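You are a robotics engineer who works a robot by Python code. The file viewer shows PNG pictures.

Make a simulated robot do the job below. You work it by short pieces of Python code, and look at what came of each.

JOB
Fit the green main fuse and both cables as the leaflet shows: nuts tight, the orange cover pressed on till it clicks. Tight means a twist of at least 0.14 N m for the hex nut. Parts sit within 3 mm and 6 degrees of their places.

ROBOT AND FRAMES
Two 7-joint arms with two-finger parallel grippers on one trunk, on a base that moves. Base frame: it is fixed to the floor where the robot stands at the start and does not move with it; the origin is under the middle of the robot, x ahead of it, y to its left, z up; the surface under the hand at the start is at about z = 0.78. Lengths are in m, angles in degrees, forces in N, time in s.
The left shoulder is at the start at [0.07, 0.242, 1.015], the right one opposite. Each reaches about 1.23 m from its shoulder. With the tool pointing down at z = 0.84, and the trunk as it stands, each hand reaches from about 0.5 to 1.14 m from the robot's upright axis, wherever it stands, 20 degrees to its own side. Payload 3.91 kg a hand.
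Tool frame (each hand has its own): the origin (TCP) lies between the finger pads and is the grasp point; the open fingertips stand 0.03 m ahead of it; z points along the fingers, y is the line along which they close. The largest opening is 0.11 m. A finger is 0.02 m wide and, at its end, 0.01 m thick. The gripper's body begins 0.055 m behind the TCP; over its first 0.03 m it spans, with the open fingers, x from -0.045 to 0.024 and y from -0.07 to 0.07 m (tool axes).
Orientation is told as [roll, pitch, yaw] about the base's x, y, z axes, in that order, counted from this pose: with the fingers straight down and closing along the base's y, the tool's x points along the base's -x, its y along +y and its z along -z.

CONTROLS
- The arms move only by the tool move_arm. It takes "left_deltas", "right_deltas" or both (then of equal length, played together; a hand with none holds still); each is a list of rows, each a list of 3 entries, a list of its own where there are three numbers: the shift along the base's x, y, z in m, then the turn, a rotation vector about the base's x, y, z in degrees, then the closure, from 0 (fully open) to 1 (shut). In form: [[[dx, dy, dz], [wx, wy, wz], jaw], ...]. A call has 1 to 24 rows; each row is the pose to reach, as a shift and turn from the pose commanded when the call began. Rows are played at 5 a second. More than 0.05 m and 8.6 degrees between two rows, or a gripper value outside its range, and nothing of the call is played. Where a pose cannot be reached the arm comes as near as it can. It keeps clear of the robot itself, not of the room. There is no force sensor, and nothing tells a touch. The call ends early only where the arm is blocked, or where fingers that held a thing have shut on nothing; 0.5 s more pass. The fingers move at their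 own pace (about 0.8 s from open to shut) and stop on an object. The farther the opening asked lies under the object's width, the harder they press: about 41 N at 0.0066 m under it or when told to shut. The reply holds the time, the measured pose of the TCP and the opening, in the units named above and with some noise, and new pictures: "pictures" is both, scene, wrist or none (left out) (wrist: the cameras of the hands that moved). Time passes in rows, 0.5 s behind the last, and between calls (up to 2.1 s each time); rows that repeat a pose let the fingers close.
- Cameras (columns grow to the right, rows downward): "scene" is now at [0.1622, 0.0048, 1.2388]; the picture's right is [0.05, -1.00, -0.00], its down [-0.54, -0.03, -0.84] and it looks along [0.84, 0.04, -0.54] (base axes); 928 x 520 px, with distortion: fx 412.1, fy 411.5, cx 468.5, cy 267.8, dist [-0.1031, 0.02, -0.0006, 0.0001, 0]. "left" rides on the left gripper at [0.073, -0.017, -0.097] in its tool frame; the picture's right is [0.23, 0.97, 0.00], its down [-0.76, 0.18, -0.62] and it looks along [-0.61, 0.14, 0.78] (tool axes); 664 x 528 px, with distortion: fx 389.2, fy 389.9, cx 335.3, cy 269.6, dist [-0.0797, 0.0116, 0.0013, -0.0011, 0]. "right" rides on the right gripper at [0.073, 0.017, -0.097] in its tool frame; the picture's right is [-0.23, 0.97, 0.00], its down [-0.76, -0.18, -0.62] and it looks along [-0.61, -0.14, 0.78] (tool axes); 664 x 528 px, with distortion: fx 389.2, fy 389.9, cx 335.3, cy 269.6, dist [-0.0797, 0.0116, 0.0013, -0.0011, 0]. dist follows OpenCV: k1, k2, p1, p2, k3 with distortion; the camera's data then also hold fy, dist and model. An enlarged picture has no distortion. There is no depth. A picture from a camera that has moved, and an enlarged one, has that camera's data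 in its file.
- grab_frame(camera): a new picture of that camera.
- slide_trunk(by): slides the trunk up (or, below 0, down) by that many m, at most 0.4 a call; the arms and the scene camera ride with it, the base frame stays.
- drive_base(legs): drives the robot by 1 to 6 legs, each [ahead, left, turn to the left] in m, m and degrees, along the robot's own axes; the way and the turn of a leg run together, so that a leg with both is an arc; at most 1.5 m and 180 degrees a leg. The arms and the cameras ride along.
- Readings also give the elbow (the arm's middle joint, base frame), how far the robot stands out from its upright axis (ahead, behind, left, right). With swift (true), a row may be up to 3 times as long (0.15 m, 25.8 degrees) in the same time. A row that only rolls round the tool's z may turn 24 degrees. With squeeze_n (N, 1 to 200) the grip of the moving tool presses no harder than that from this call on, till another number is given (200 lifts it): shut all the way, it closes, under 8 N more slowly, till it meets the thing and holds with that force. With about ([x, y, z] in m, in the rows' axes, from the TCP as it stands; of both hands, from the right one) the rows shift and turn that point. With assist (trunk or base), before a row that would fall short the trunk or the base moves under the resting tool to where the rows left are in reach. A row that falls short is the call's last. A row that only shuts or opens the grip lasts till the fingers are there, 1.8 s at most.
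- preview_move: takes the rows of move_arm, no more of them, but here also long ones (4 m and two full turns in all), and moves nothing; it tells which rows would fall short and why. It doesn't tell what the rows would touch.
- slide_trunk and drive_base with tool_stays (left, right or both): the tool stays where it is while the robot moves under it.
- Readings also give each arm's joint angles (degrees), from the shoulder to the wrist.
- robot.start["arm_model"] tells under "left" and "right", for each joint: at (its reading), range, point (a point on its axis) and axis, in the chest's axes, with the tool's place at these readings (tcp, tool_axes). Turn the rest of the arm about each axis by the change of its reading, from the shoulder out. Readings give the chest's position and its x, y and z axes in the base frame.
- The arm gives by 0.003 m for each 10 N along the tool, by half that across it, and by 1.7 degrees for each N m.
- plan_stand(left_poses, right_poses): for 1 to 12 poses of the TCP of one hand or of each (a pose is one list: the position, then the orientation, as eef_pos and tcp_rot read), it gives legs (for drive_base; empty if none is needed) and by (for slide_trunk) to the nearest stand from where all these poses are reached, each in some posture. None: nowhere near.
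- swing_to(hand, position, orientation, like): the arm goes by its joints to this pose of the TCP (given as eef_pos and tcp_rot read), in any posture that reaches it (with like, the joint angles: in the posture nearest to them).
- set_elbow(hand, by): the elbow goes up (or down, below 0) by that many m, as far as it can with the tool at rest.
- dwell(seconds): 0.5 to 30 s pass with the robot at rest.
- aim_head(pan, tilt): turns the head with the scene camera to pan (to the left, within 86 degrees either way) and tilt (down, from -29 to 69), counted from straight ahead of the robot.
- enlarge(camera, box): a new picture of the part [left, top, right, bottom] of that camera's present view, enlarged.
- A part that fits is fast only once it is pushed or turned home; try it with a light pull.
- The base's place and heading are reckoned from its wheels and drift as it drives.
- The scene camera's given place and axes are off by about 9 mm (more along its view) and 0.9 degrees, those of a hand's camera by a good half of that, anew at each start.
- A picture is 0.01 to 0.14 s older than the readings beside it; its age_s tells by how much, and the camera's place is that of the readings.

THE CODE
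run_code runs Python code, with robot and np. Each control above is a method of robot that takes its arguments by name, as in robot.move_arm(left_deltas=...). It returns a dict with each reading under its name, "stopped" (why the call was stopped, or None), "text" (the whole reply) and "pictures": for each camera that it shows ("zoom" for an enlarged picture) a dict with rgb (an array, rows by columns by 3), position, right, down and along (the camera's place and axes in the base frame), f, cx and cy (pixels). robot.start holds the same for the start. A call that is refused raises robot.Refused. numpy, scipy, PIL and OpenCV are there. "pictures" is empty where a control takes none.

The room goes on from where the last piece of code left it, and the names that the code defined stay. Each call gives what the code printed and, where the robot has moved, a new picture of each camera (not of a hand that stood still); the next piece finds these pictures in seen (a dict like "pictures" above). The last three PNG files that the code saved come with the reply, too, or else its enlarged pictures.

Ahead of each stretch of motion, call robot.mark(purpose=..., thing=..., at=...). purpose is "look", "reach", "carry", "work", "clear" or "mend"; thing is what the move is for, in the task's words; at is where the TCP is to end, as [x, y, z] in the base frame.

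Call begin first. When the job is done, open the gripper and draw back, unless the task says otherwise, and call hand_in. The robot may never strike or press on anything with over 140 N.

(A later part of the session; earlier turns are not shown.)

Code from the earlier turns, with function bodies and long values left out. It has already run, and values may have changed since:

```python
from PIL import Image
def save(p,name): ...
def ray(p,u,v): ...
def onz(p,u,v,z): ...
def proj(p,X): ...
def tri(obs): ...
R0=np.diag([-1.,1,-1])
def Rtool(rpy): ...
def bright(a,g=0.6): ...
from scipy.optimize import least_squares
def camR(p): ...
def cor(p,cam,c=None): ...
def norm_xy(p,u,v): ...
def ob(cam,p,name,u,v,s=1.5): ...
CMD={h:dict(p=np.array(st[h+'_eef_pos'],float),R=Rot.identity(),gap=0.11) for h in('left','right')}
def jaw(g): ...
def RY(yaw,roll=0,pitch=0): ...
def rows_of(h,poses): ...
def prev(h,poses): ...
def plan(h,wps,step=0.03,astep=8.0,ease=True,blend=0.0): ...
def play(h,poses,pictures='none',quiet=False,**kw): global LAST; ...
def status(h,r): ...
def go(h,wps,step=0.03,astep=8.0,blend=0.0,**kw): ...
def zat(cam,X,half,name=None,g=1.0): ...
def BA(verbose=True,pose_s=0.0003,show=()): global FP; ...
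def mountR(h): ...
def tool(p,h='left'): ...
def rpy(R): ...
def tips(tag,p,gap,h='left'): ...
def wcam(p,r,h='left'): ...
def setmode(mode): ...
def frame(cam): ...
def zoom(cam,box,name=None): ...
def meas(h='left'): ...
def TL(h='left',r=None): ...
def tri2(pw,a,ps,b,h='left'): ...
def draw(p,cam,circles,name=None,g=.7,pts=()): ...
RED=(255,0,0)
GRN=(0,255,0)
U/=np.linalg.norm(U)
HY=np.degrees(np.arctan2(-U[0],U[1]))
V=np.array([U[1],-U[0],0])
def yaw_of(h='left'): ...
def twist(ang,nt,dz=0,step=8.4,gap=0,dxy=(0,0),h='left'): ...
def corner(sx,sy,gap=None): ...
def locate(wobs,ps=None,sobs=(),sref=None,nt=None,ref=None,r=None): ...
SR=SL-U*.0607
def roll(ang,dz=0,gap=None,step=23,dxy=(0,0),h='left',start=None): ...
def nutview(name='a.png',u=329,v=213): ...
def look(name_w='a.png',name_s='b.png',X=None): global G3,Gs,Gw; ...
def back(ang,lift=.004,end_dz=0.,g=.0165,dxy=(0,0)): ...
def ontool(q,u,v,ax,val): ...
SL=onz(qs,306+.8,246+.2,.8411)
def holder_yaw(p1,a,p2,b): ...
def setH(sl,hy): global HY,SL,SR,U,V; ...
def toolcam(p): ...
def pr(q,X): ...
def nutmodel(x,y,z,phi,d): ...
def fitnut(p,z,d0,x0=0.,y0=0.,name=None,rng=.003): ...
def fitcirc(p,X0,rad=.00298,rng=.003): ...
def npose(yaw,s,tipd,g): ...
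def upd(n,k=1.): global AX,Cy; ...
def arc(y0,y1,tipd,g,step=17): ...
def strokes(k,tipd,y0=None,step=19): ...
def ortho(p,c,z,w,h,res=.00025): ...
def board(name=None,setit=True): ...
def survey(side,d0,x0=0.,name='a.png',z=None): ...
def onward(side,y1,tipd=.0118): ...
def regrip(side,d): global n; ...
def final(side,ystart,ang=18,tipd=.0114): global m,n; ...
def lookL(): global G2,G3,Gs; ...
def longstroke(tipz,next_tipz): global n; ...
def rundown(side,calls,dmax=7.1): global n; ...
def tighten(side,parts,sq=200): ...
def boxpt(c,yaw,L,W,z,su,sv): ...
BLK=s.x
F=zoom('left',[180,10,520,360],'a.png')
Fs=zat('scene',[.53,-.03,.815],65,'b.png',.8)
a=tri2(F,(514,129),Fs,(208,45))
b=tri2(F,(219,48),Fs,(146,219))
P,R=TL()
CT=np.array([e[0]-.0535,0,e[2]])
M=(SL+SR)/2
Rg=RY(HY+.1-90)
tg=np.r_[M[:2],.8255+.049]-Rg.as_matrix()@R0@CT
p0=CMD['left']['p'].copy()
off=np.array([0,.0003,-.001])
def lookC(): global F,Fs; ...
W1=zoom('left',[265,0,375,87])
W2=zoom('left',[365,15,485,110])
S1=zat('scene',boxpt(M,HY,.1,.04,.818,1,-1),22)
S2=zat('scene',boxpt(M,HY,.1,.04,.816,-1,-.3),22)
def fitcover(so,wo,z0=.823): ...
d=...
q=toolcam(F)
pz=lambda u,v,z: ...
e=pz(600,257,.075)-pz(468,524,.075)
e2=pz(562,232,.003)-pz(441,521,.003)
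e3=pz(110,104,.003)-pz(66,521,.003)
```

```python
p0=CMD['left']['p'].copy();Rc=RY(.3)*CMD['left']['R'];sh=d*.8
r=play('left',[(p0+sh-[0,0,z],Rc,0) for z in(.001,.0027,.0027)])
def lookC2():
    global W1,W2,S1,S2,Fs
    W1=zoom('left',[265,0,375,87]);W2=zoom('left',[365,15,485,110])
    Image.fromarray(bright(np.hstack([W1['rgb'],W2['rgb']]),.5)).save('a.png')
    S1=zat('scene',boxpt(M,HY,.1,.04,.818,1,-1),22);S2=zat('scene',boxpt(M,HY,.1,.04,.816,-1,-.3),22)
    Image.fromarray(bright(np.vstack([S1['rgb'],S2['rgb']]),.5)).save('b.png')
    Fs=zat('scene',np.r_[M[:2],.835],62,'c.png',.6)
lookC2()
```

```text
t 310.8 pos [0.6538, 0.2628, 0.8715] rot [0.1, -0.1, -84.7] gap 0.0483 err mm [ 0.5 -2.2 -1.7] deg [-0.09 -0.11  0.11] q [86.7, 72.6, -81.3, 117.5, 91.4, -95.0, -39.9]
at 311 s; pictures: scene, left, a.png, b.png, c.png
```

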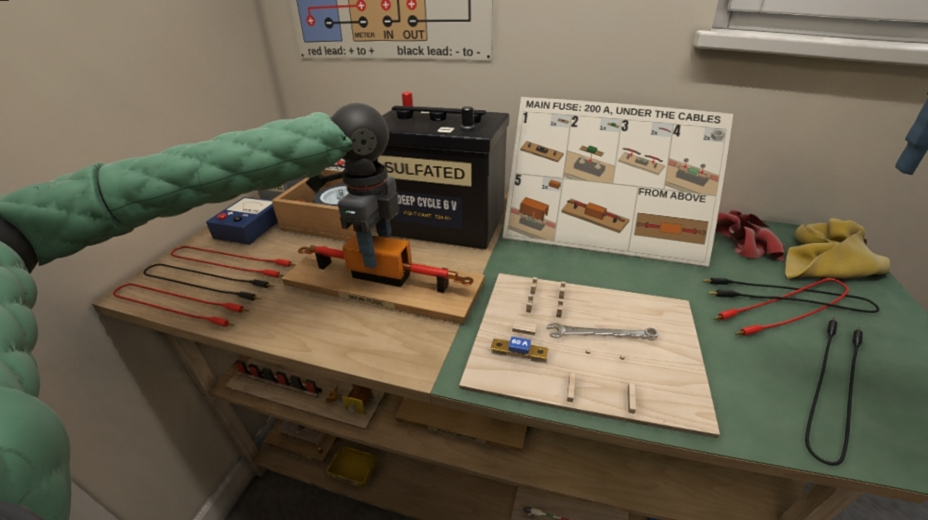

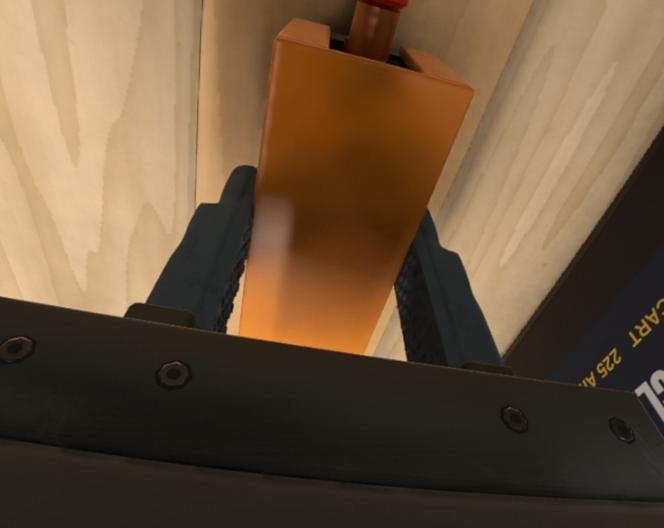

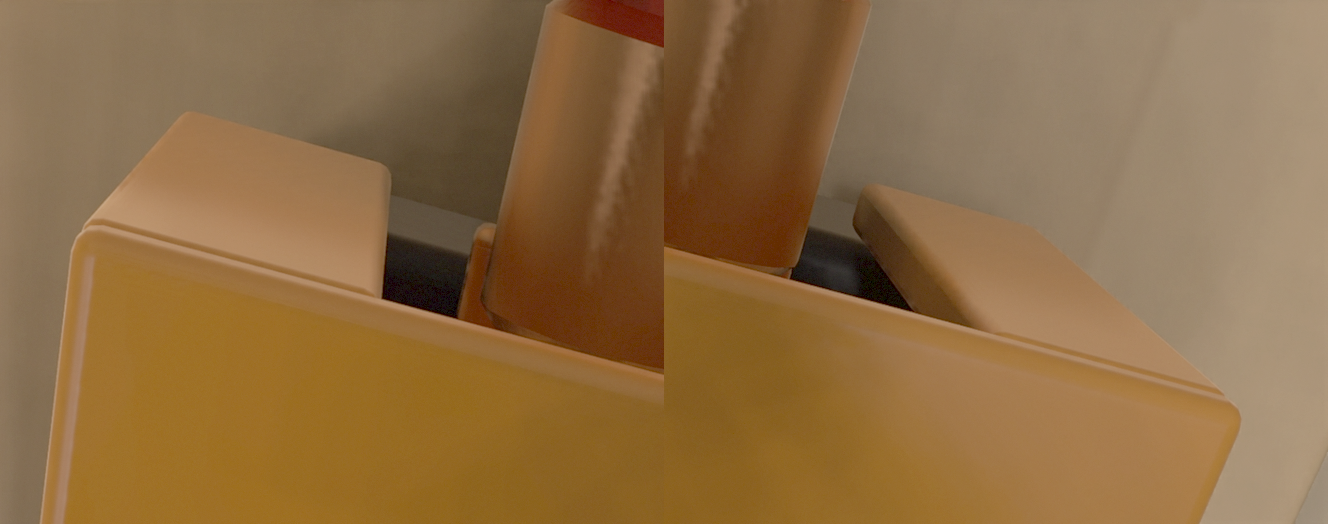

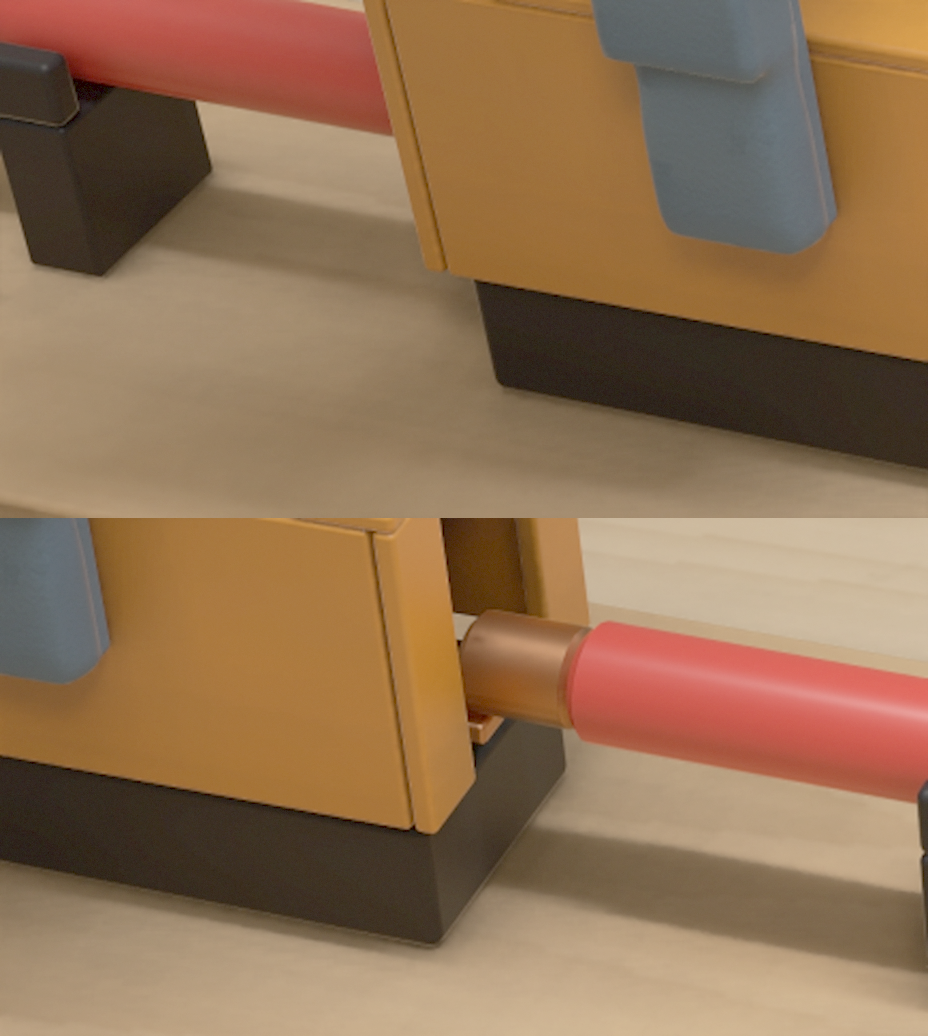

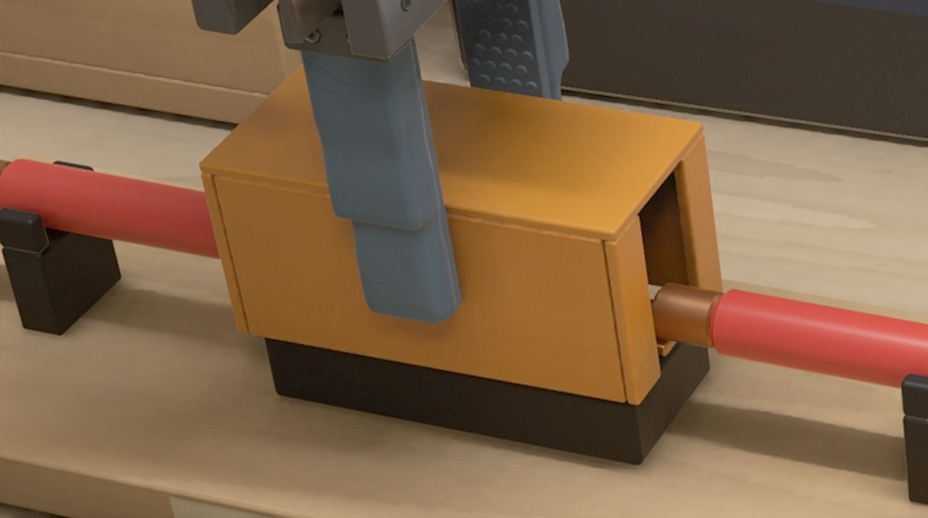

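```python
d,dy,zc_=fitcover([('c',S1,1,-1,0,426,268),('b',S1,1,-1,0,498,387),('c',S2,-1,-1,0,432,317),('b',S2,-1,-1,0,436,428),('b',S2,-1,1,0,566,251),('c',Fs,1,-1,1,199,163),('c',Fs,-1,-1,1,614,234),('c',Fs,-1,1,1,703,123)],
 [('c',W1,1,-1,0,186,109),('c',W1,1,-1,1,76,228),('b',W1,1,-1,0,274,165),('c',W2,1,1,0,372,229),('c',W2,1,1,1,581,415),('b',W2,1,1,0,238,217)],.821)
```

```text
block-cover mm [ 0.03 -0.24  0.  ] U,V -0.24 0.01 dyaw -0.28 bottom z 0.8211 tilt mm -0.17 size [0.1063 0.0487 0.0483] cam [-0.      0.0015  0.0018]
[-1.   0.5 -0.8 -1.3  0.4  0.3  1.2  0.8  1.2 -0.2 -1.1 -0.4 -0.4 -0.4
  0.6  0.2 -1.  -1.3  1.9  1.8 -3.3 -2.3 -0.5 -0.9 -0.5  0.3  2.8  1.3
 -1.2  2.1 -1.6 -0.   1.   1.2 -0.3]
at 311 s; pictures: none, as the robot has not moved
```

```python
p0=CMD['left']['p'].copy();Rc=RY(-.15)*CMD['left']['R'];sh=d*.8
r=play('left',[(p0+sh-[0,0,z],Rc,0) for z in(.0015,.003,.005,.0075)])
lookC2()
```

```text
t 311.9 pos [0.6517, 0.2648, 0.8655] rot [0.3, -0.1, -84.9] gap 0.0483 err mm [-1.6 -0.  -0.2] deg [-0.07 -0.31  0.06] q [86.2, 72.8, -81.4, 117.7, 90.7, -94.4, -40.2]
at 312 s; pictures: scene, left, a.png, b.png, c.png
```

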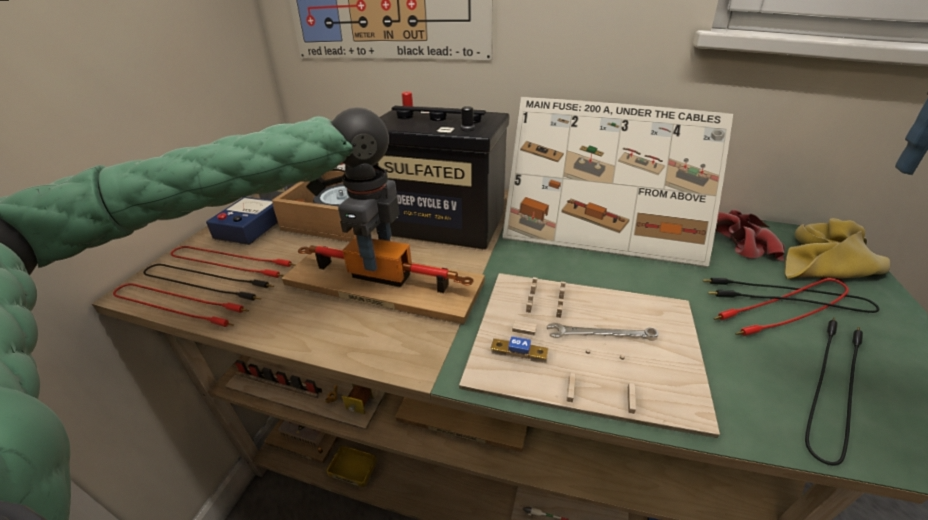

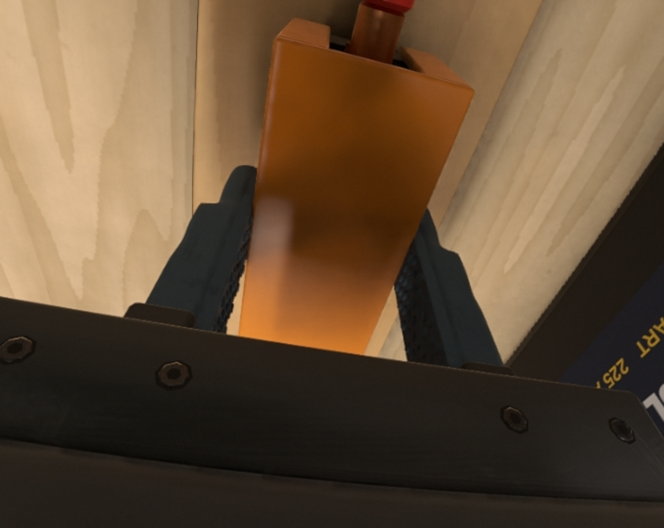

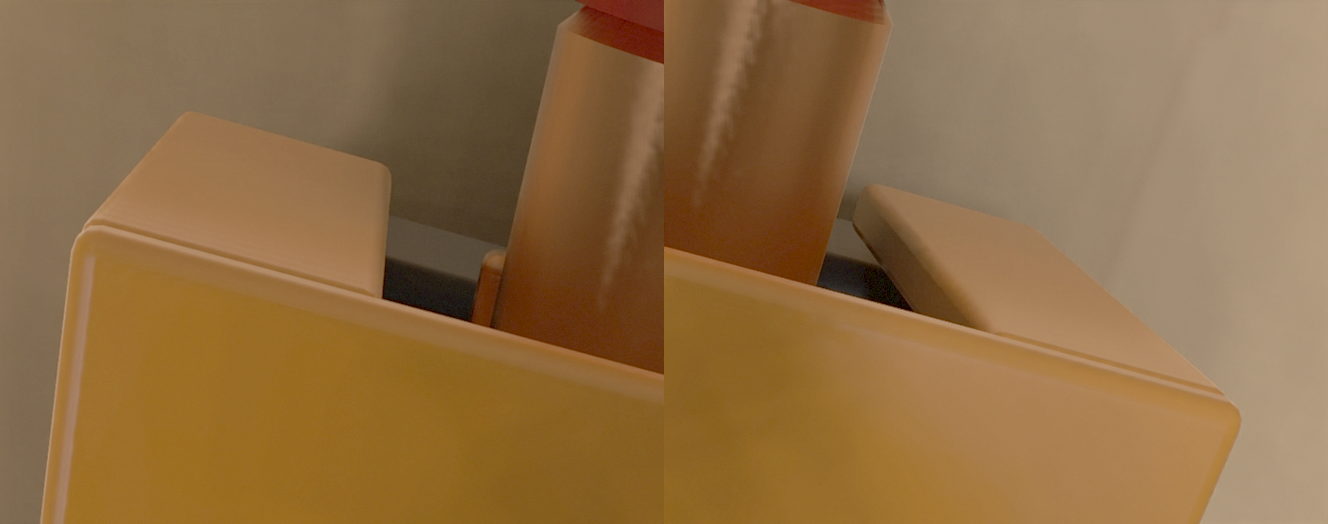

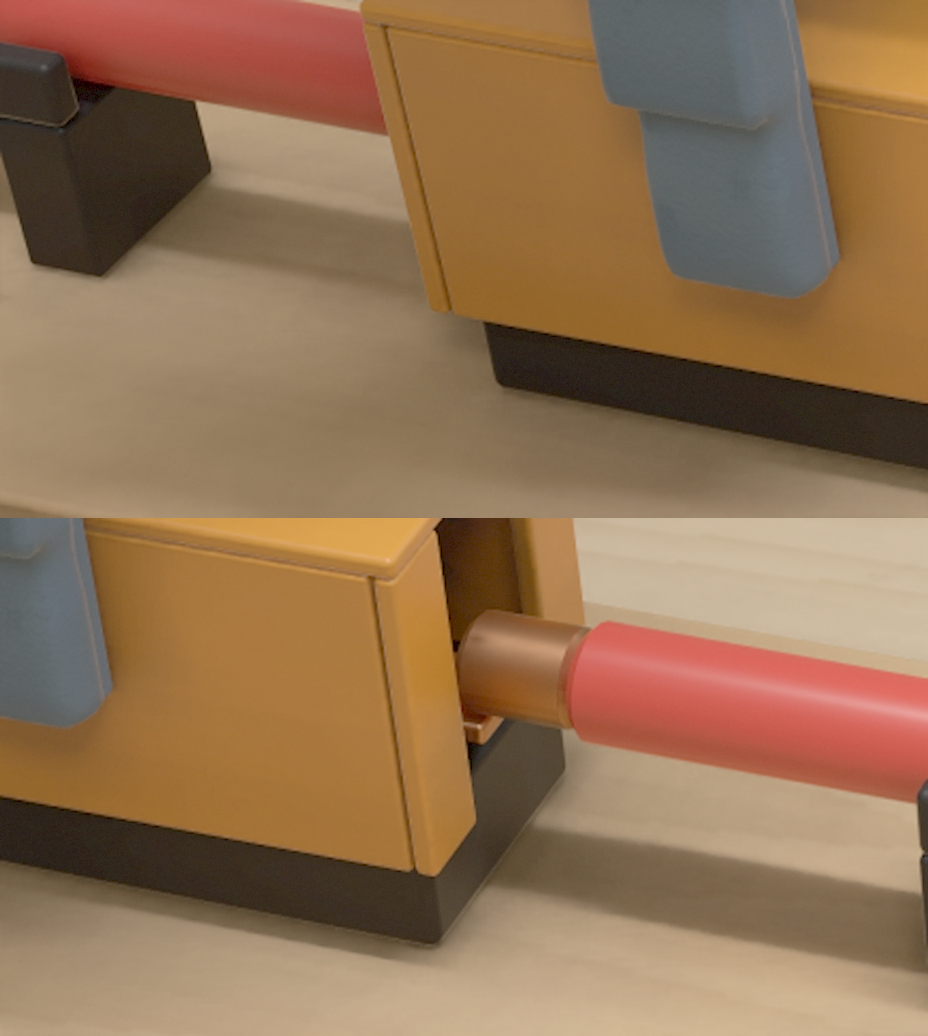

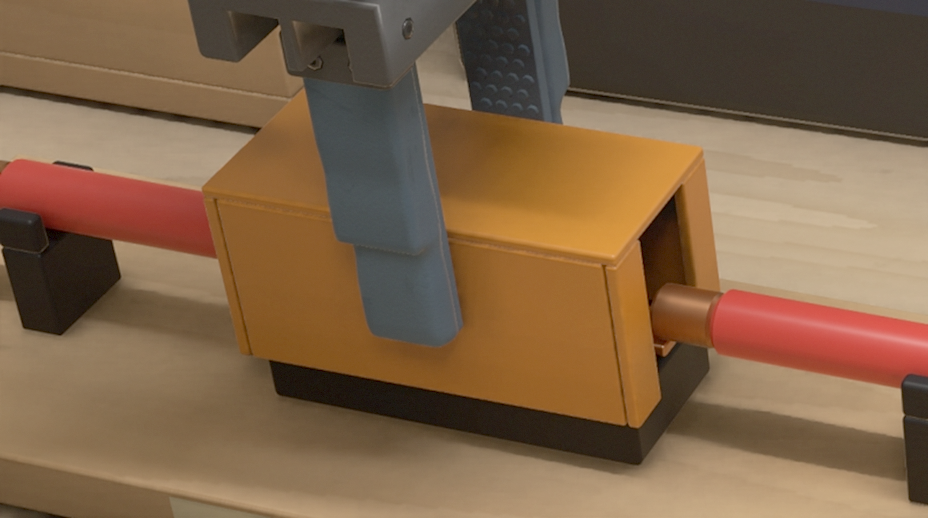

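```python
p0=CMD['left']['p'].copy();Rc=CMD['left']['R'];sh=-.0006*U+.0004*V
PH=p0+sh-[0,0,.0146]
robot.mark(purpose='work',thing='orange cover',at=list(map(float,PH)))
r=play('left',[(p0+sh-[0,0,z],Rc,0) for z in(.003,.007,.011,.0146,.018,.021,.0236,.0236)],squeeze_n=200)
lookC2()
```

```text
t 313.7 pos [0.6528, 0.2639, 0.8515] rot [-0.1, 0.1, -84.8] gap 0.048 err mm [-1.  -0.4  9.4] deg [0.09 0.11 0.16] q [84.9, 72.5, -81.7, 117.2, 89.9, -93.6, -40.3]
at 314 s; pictures: scene, left, a.png, b.png, c.png
```

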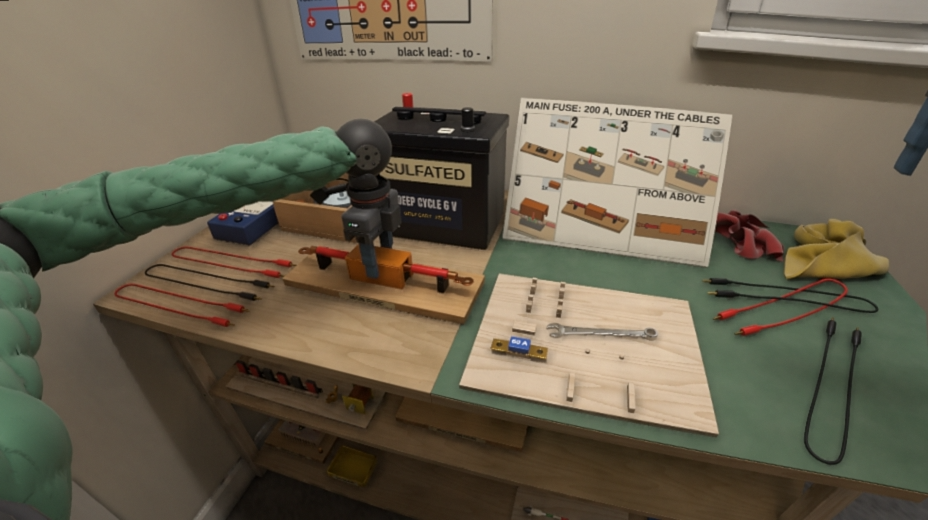

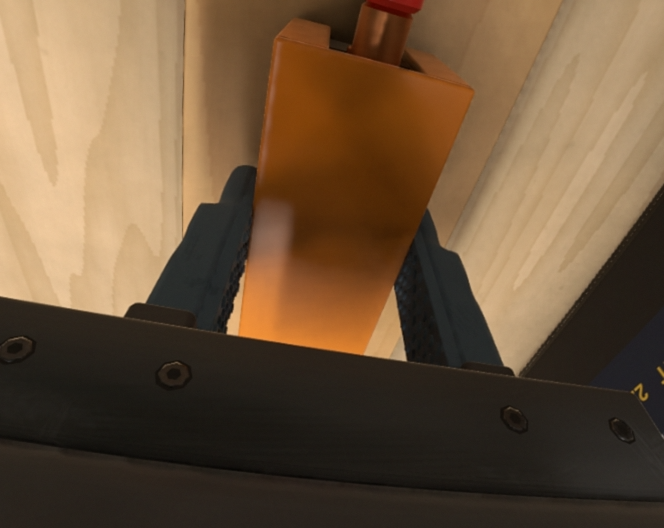

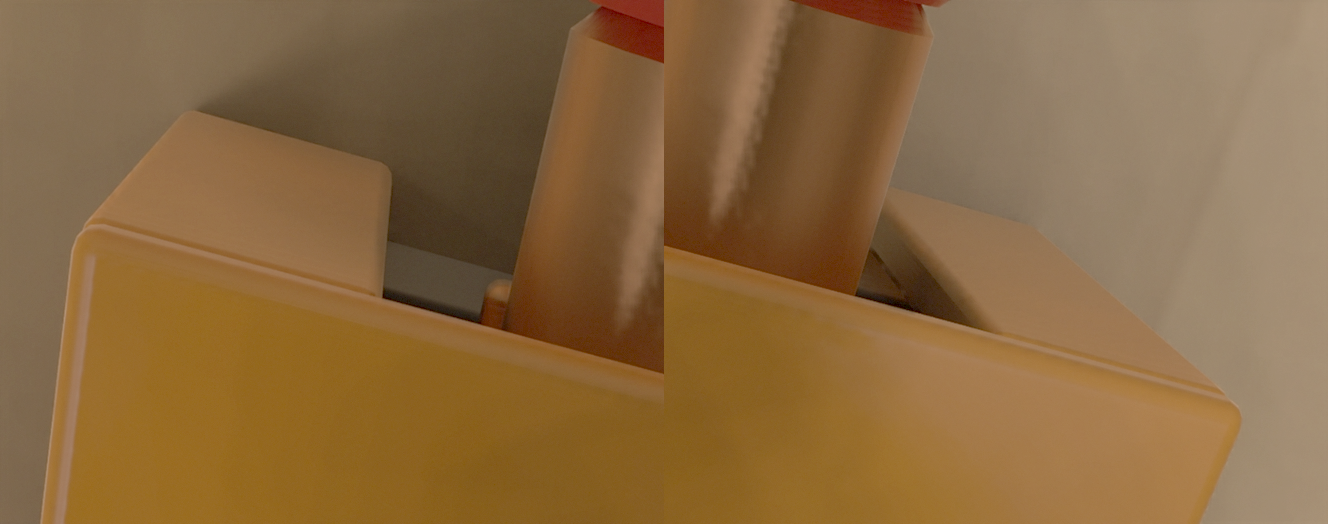

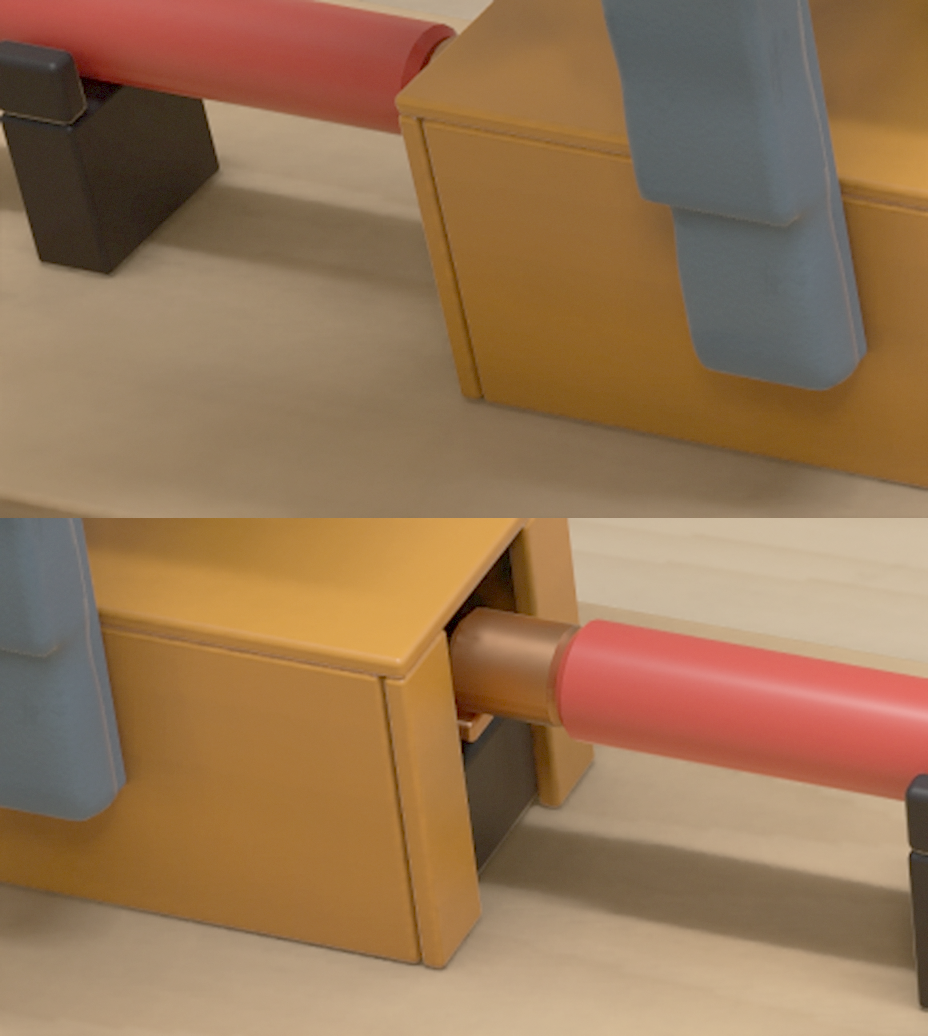

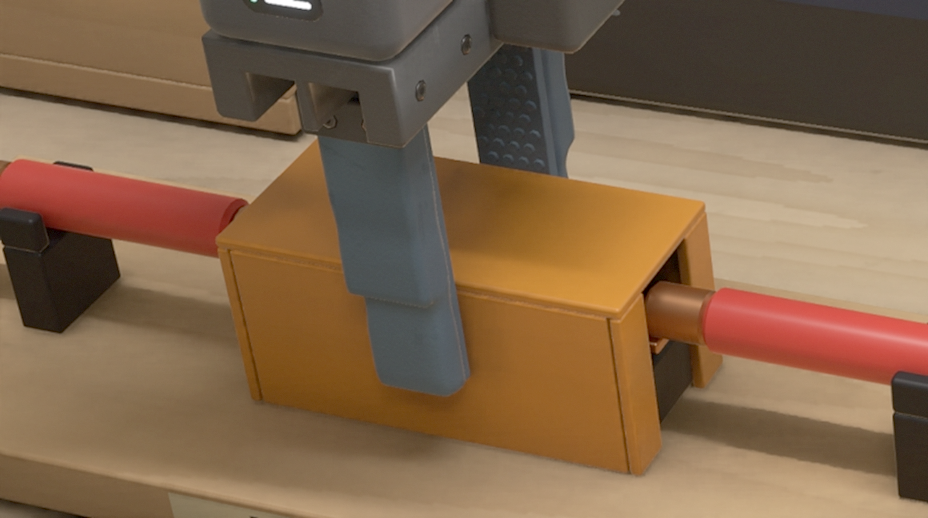

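```python
Wa=zoom('left',[230,0,510,222]);Sa=zoom('scene',[275,230,490,335]);Ta=zoom('scene',[370,245,450,300])
Rc=CMD['left']['R']
r=play('left',[(PH+[0,0,z],Rc,0) for z in(-.004,0,.002,.004,.004)])
Wb=zoom('left',[230,0,510,222]);Sb2=zoom('scene',[275,230,490,335]);Tb=zoom('scene',[370,245,450,300])
Image.fromarray(bright(np.hstack([Wa['rgb'],Wb['rgb']]),.6)).save('a.png')
Image.fromarray(bright(np.vstack([Sa['rgb'],Sb2['rgb']]),.7)).save('b.png')
Image.fromarray(bright(np.vstack([Ta['rgb'],Tb['rgb']]),.6)).save('c.png')
```

```text
t 314.9 pos [0.654, 0.2642, 0.8507] rot [-0.1, 0.1, -84.8] gap 0.048 err mm [ 0.2 -0.1 -4.4] deg [0.09 0.11 0.16] q [84.9, 72.6, -81.5, 117.5, 89.9, -93.8, -40.1]
at 315 s; pictures: scene, a.png, b.png, c.png
```

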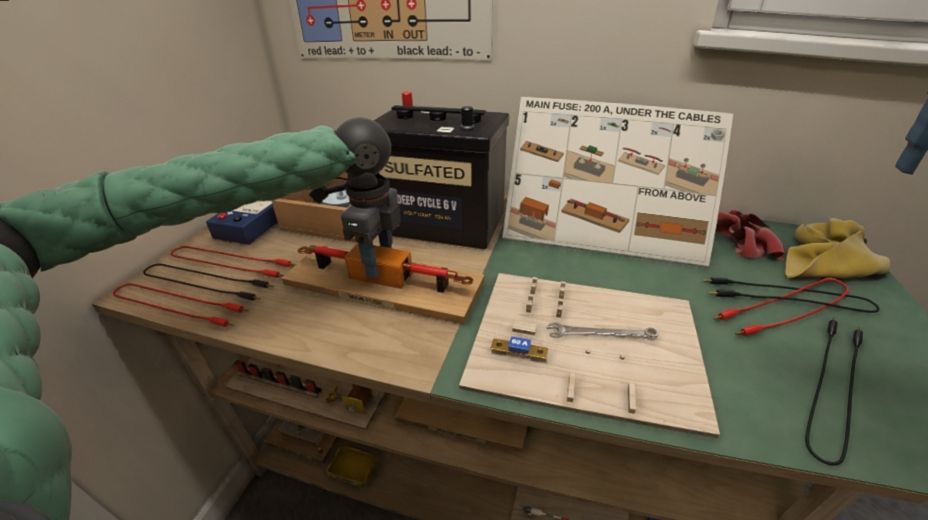

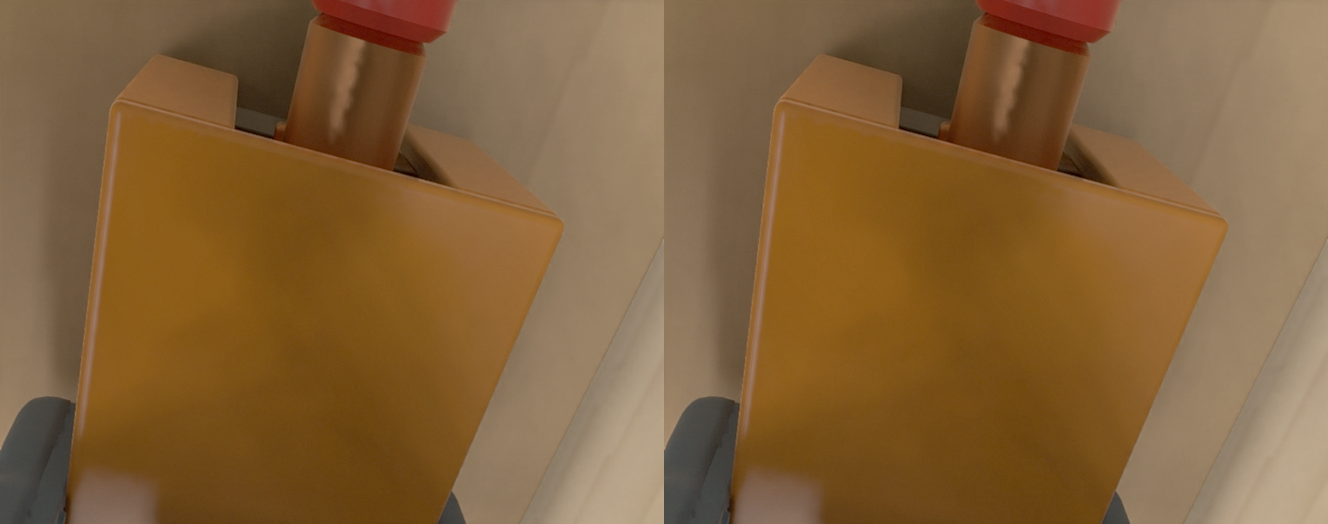

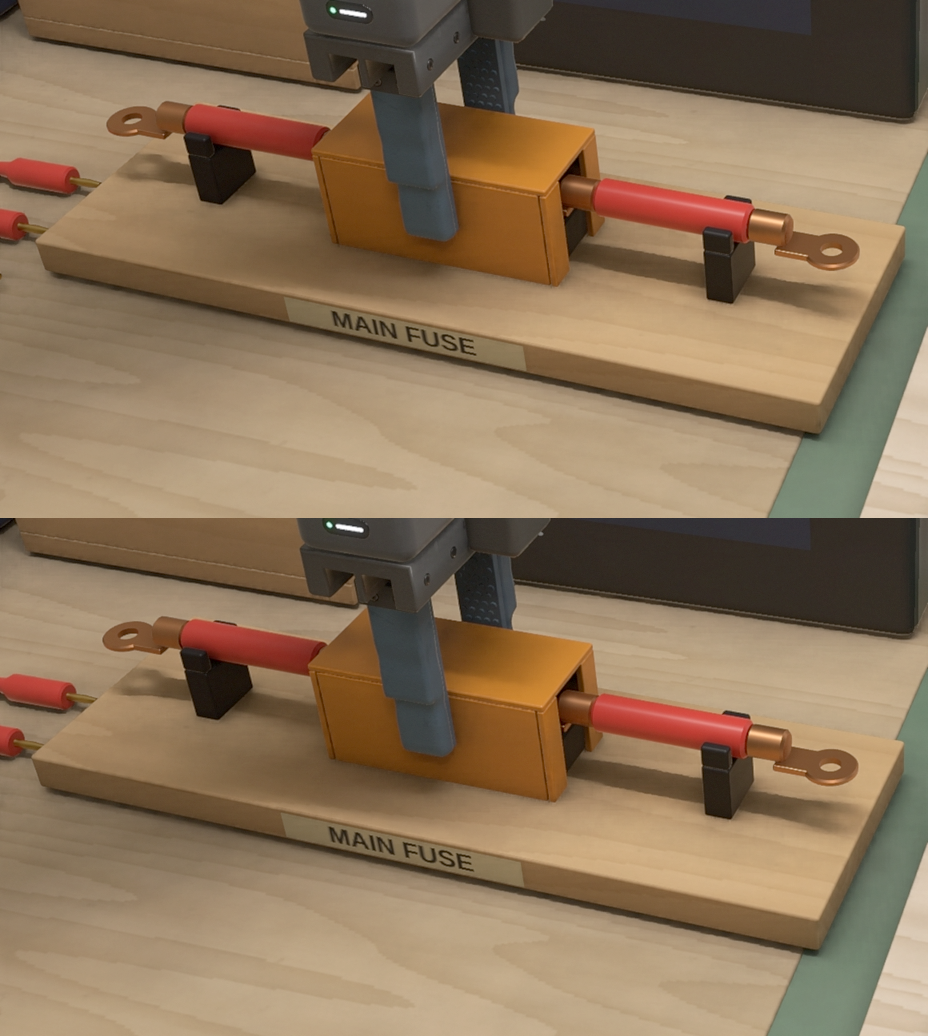

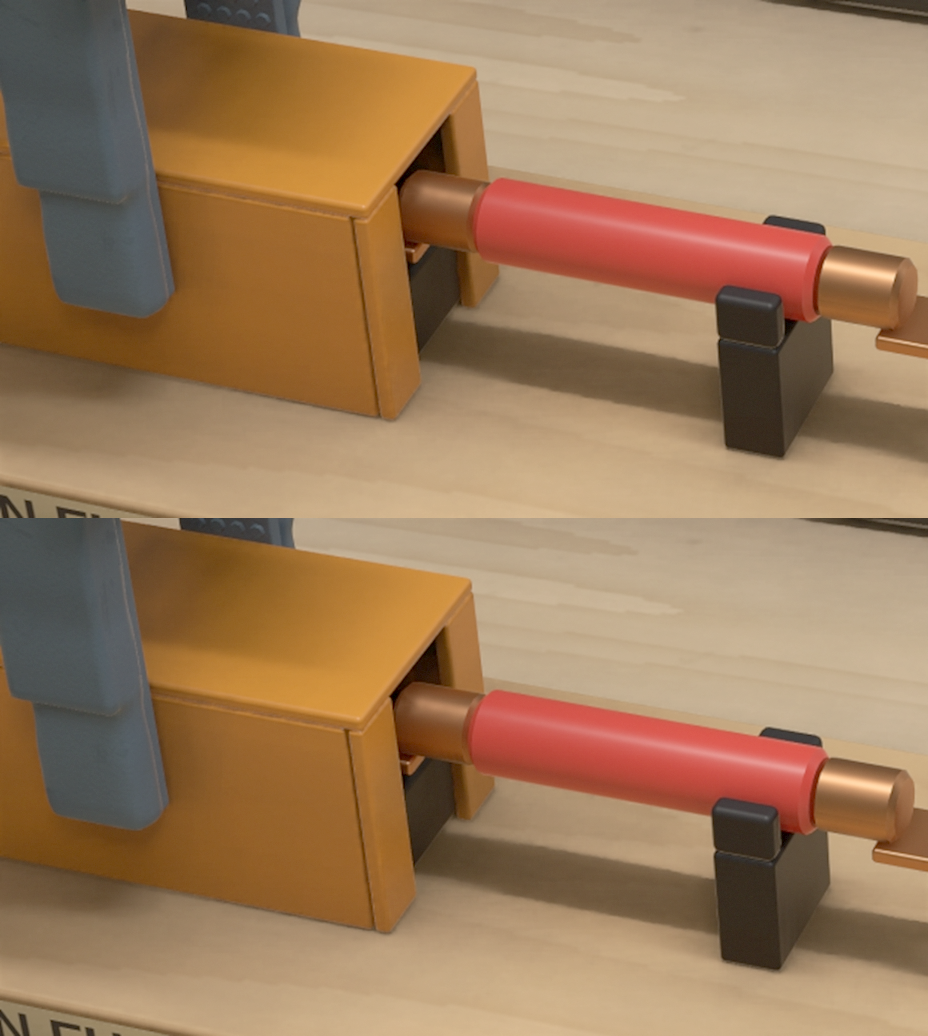

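```python
r=play('left',[(PH+[0,0,z],Rc,0) for z in(.0062,.0062)])
Wb=zoom('left',[230,0,510,222]);Sb2=zoom('scene',[275,230,490,335]);Tb=zoom('scene',[370,245,450,300])
Image.fromarray(bright(np.hstack([Wa['rgb'],Wb['rgb']]),.6)).save('a.png')
Image.fromarray(bright(np.vstack([Sa['rgb'],Sb2['rgb']]),.7)).save('b.png')
Image.fromarray(bright(np.vstack([Ta['rgb'],Tb['rgb']]),.6)).save('c.png')
```

```text
t 315.8 pos [0.6544, 0.2646, 0.855] rot [0.1, 0.0, -84.8] gap 0.048 err mm [ 0.6  0.3 -2.3] deg [ 0.01 -0.1   0.16] q [85.0, 72.7, -81.4, 117.4, 90.1, -93.7, -40.3]
at 316 s; pictures: scene, left, a.png, b.png, c.png
```

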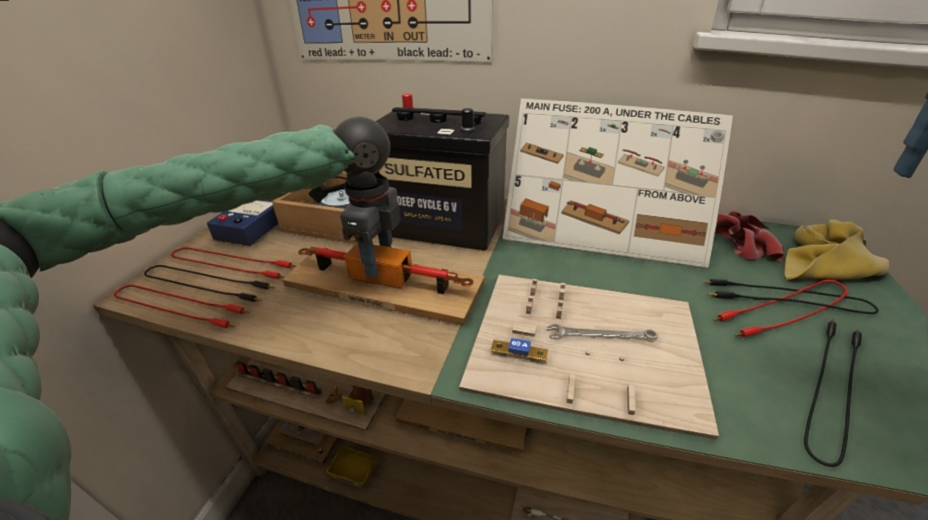

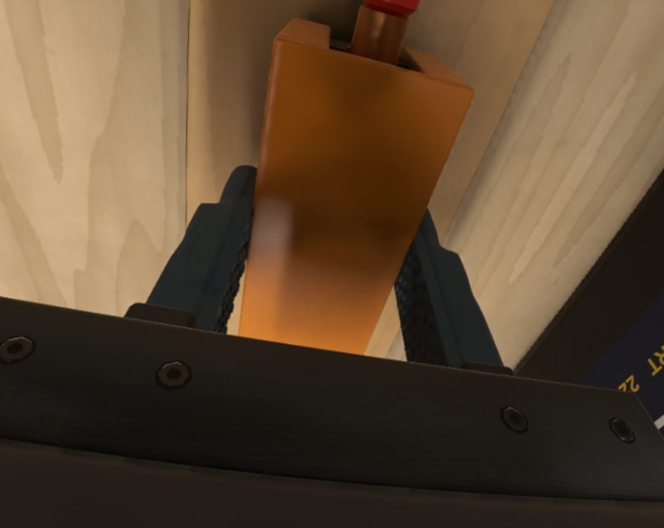

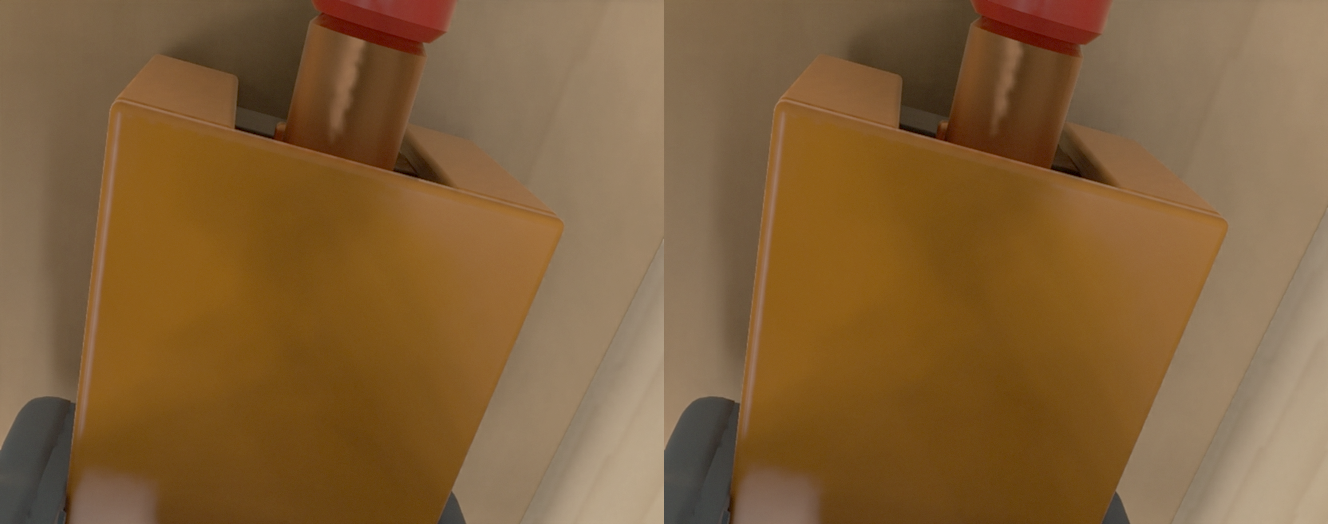

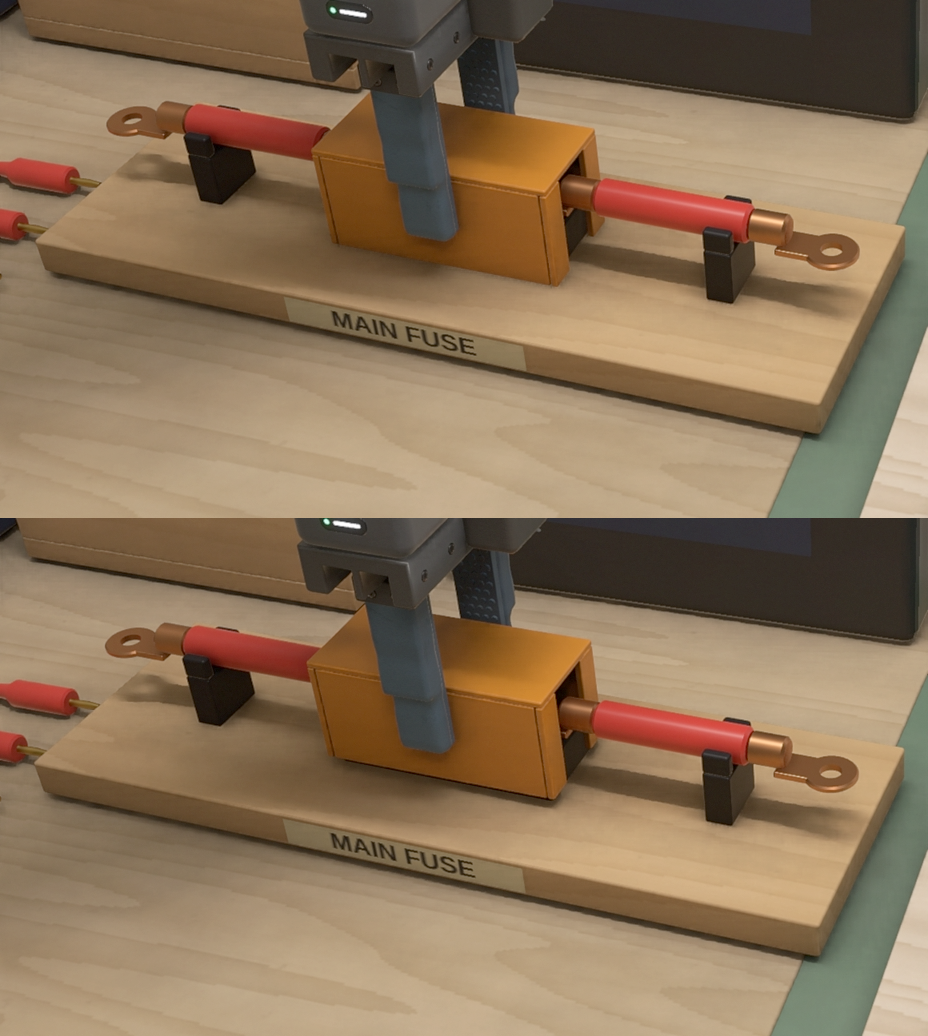

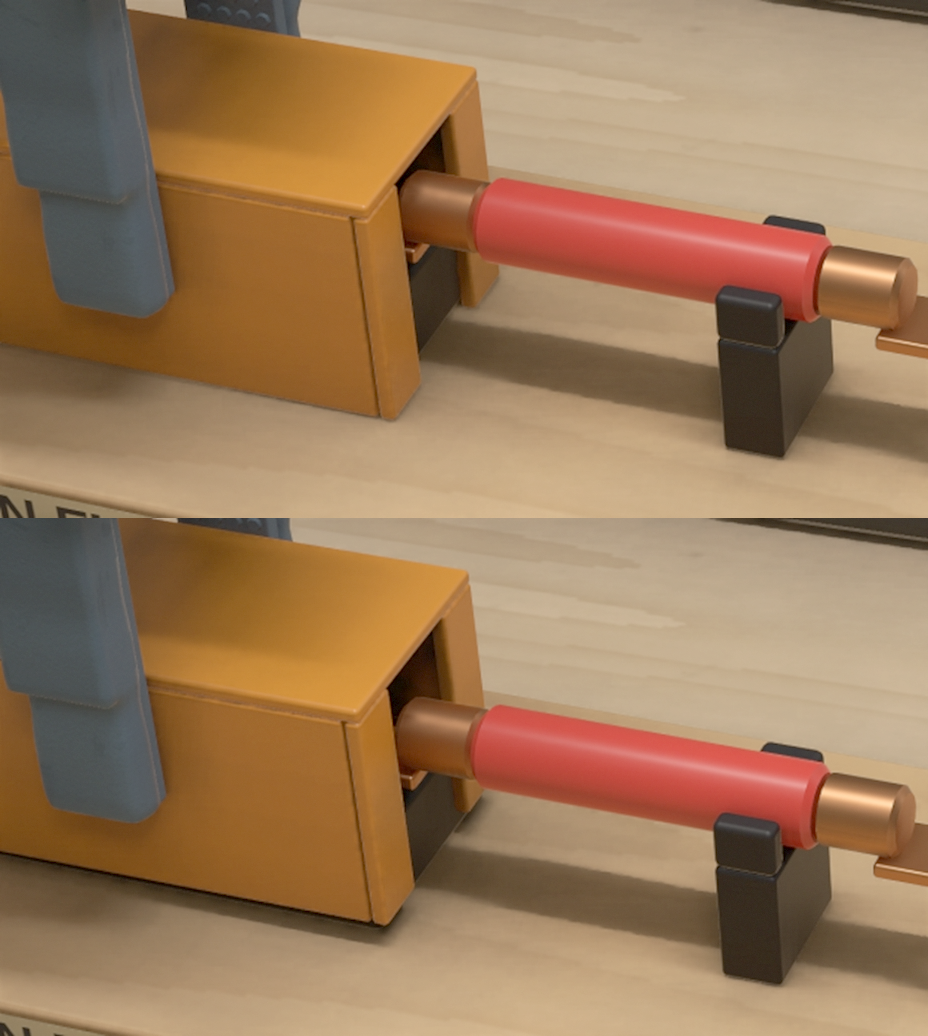

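```python
robot.mark(purpose='mend',thing='orange cover',at=list(map(float,PH+[0,0,.028])))
print('pressed',Sa['position'],Sa['right'],Sa['along']);print('now',Sb2['position'],Sb2['right'],Sb2['along'])
r=play('left',[(PH+[0,0,z],Rc,0) for z in(.0062,.009,.012)],squeeze_n=2)
Wc=zoom('left',[230,0,510,222]);Tc=zoom('scene',[370,245,450,300])
r=play('left',[(PH+[0,0,z],Rc,0) for z in(.015,.021,.027,.030)],squeeze_n=200)
Wd=zoom('left',[230,0,510,222]);Td=zoom('scene',[370,245,450,300])
lookC2()
im=np.zeros((1042,1328,3),np.uint8);im[:518,:928]=Tc['rgb'];im[518:]=np.hstack([Wc['rgb'],Wd['rgb']]);Image.fromarray(bright(im,.6)).save('c.png')
```

```text
pressed [ 0.1479 -0.1243  1.2429] [ 0.3772 -0.9261 -0.0025] [ 0.7462  0.3056 -0.5914]
now [ 0.1508 -0.1228  1.2453] [ 0.3772 -0.9261 -0.0023] [ 0.7449  0.3048 -0.5935]
t 316.6 pos [0.6532, 0.2651, 0.8613] rot [0.1, -0.2, -84.9] gap 0.0488 err mm [-0.6  0.8 -1.8] deg [-0.19 -0.12  0.06] q [85.3, 72.7, -81.1, 117.5, 90.5, -94.1, -40.3]
t 317.8 pos [0.6551, 0.265, 0.8789] rot [0.0, -0.2, -84.9] gap 0.048 err mm [ 1.3  0.7 -2.2] deg [-0.2  -0.02  0.06] q [86.1, 72.5, -80.1, 117.2, 91.6, -95.6, -40.3]
at 318 s; pictures: scene, left, a.png, b.png, c.png
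```

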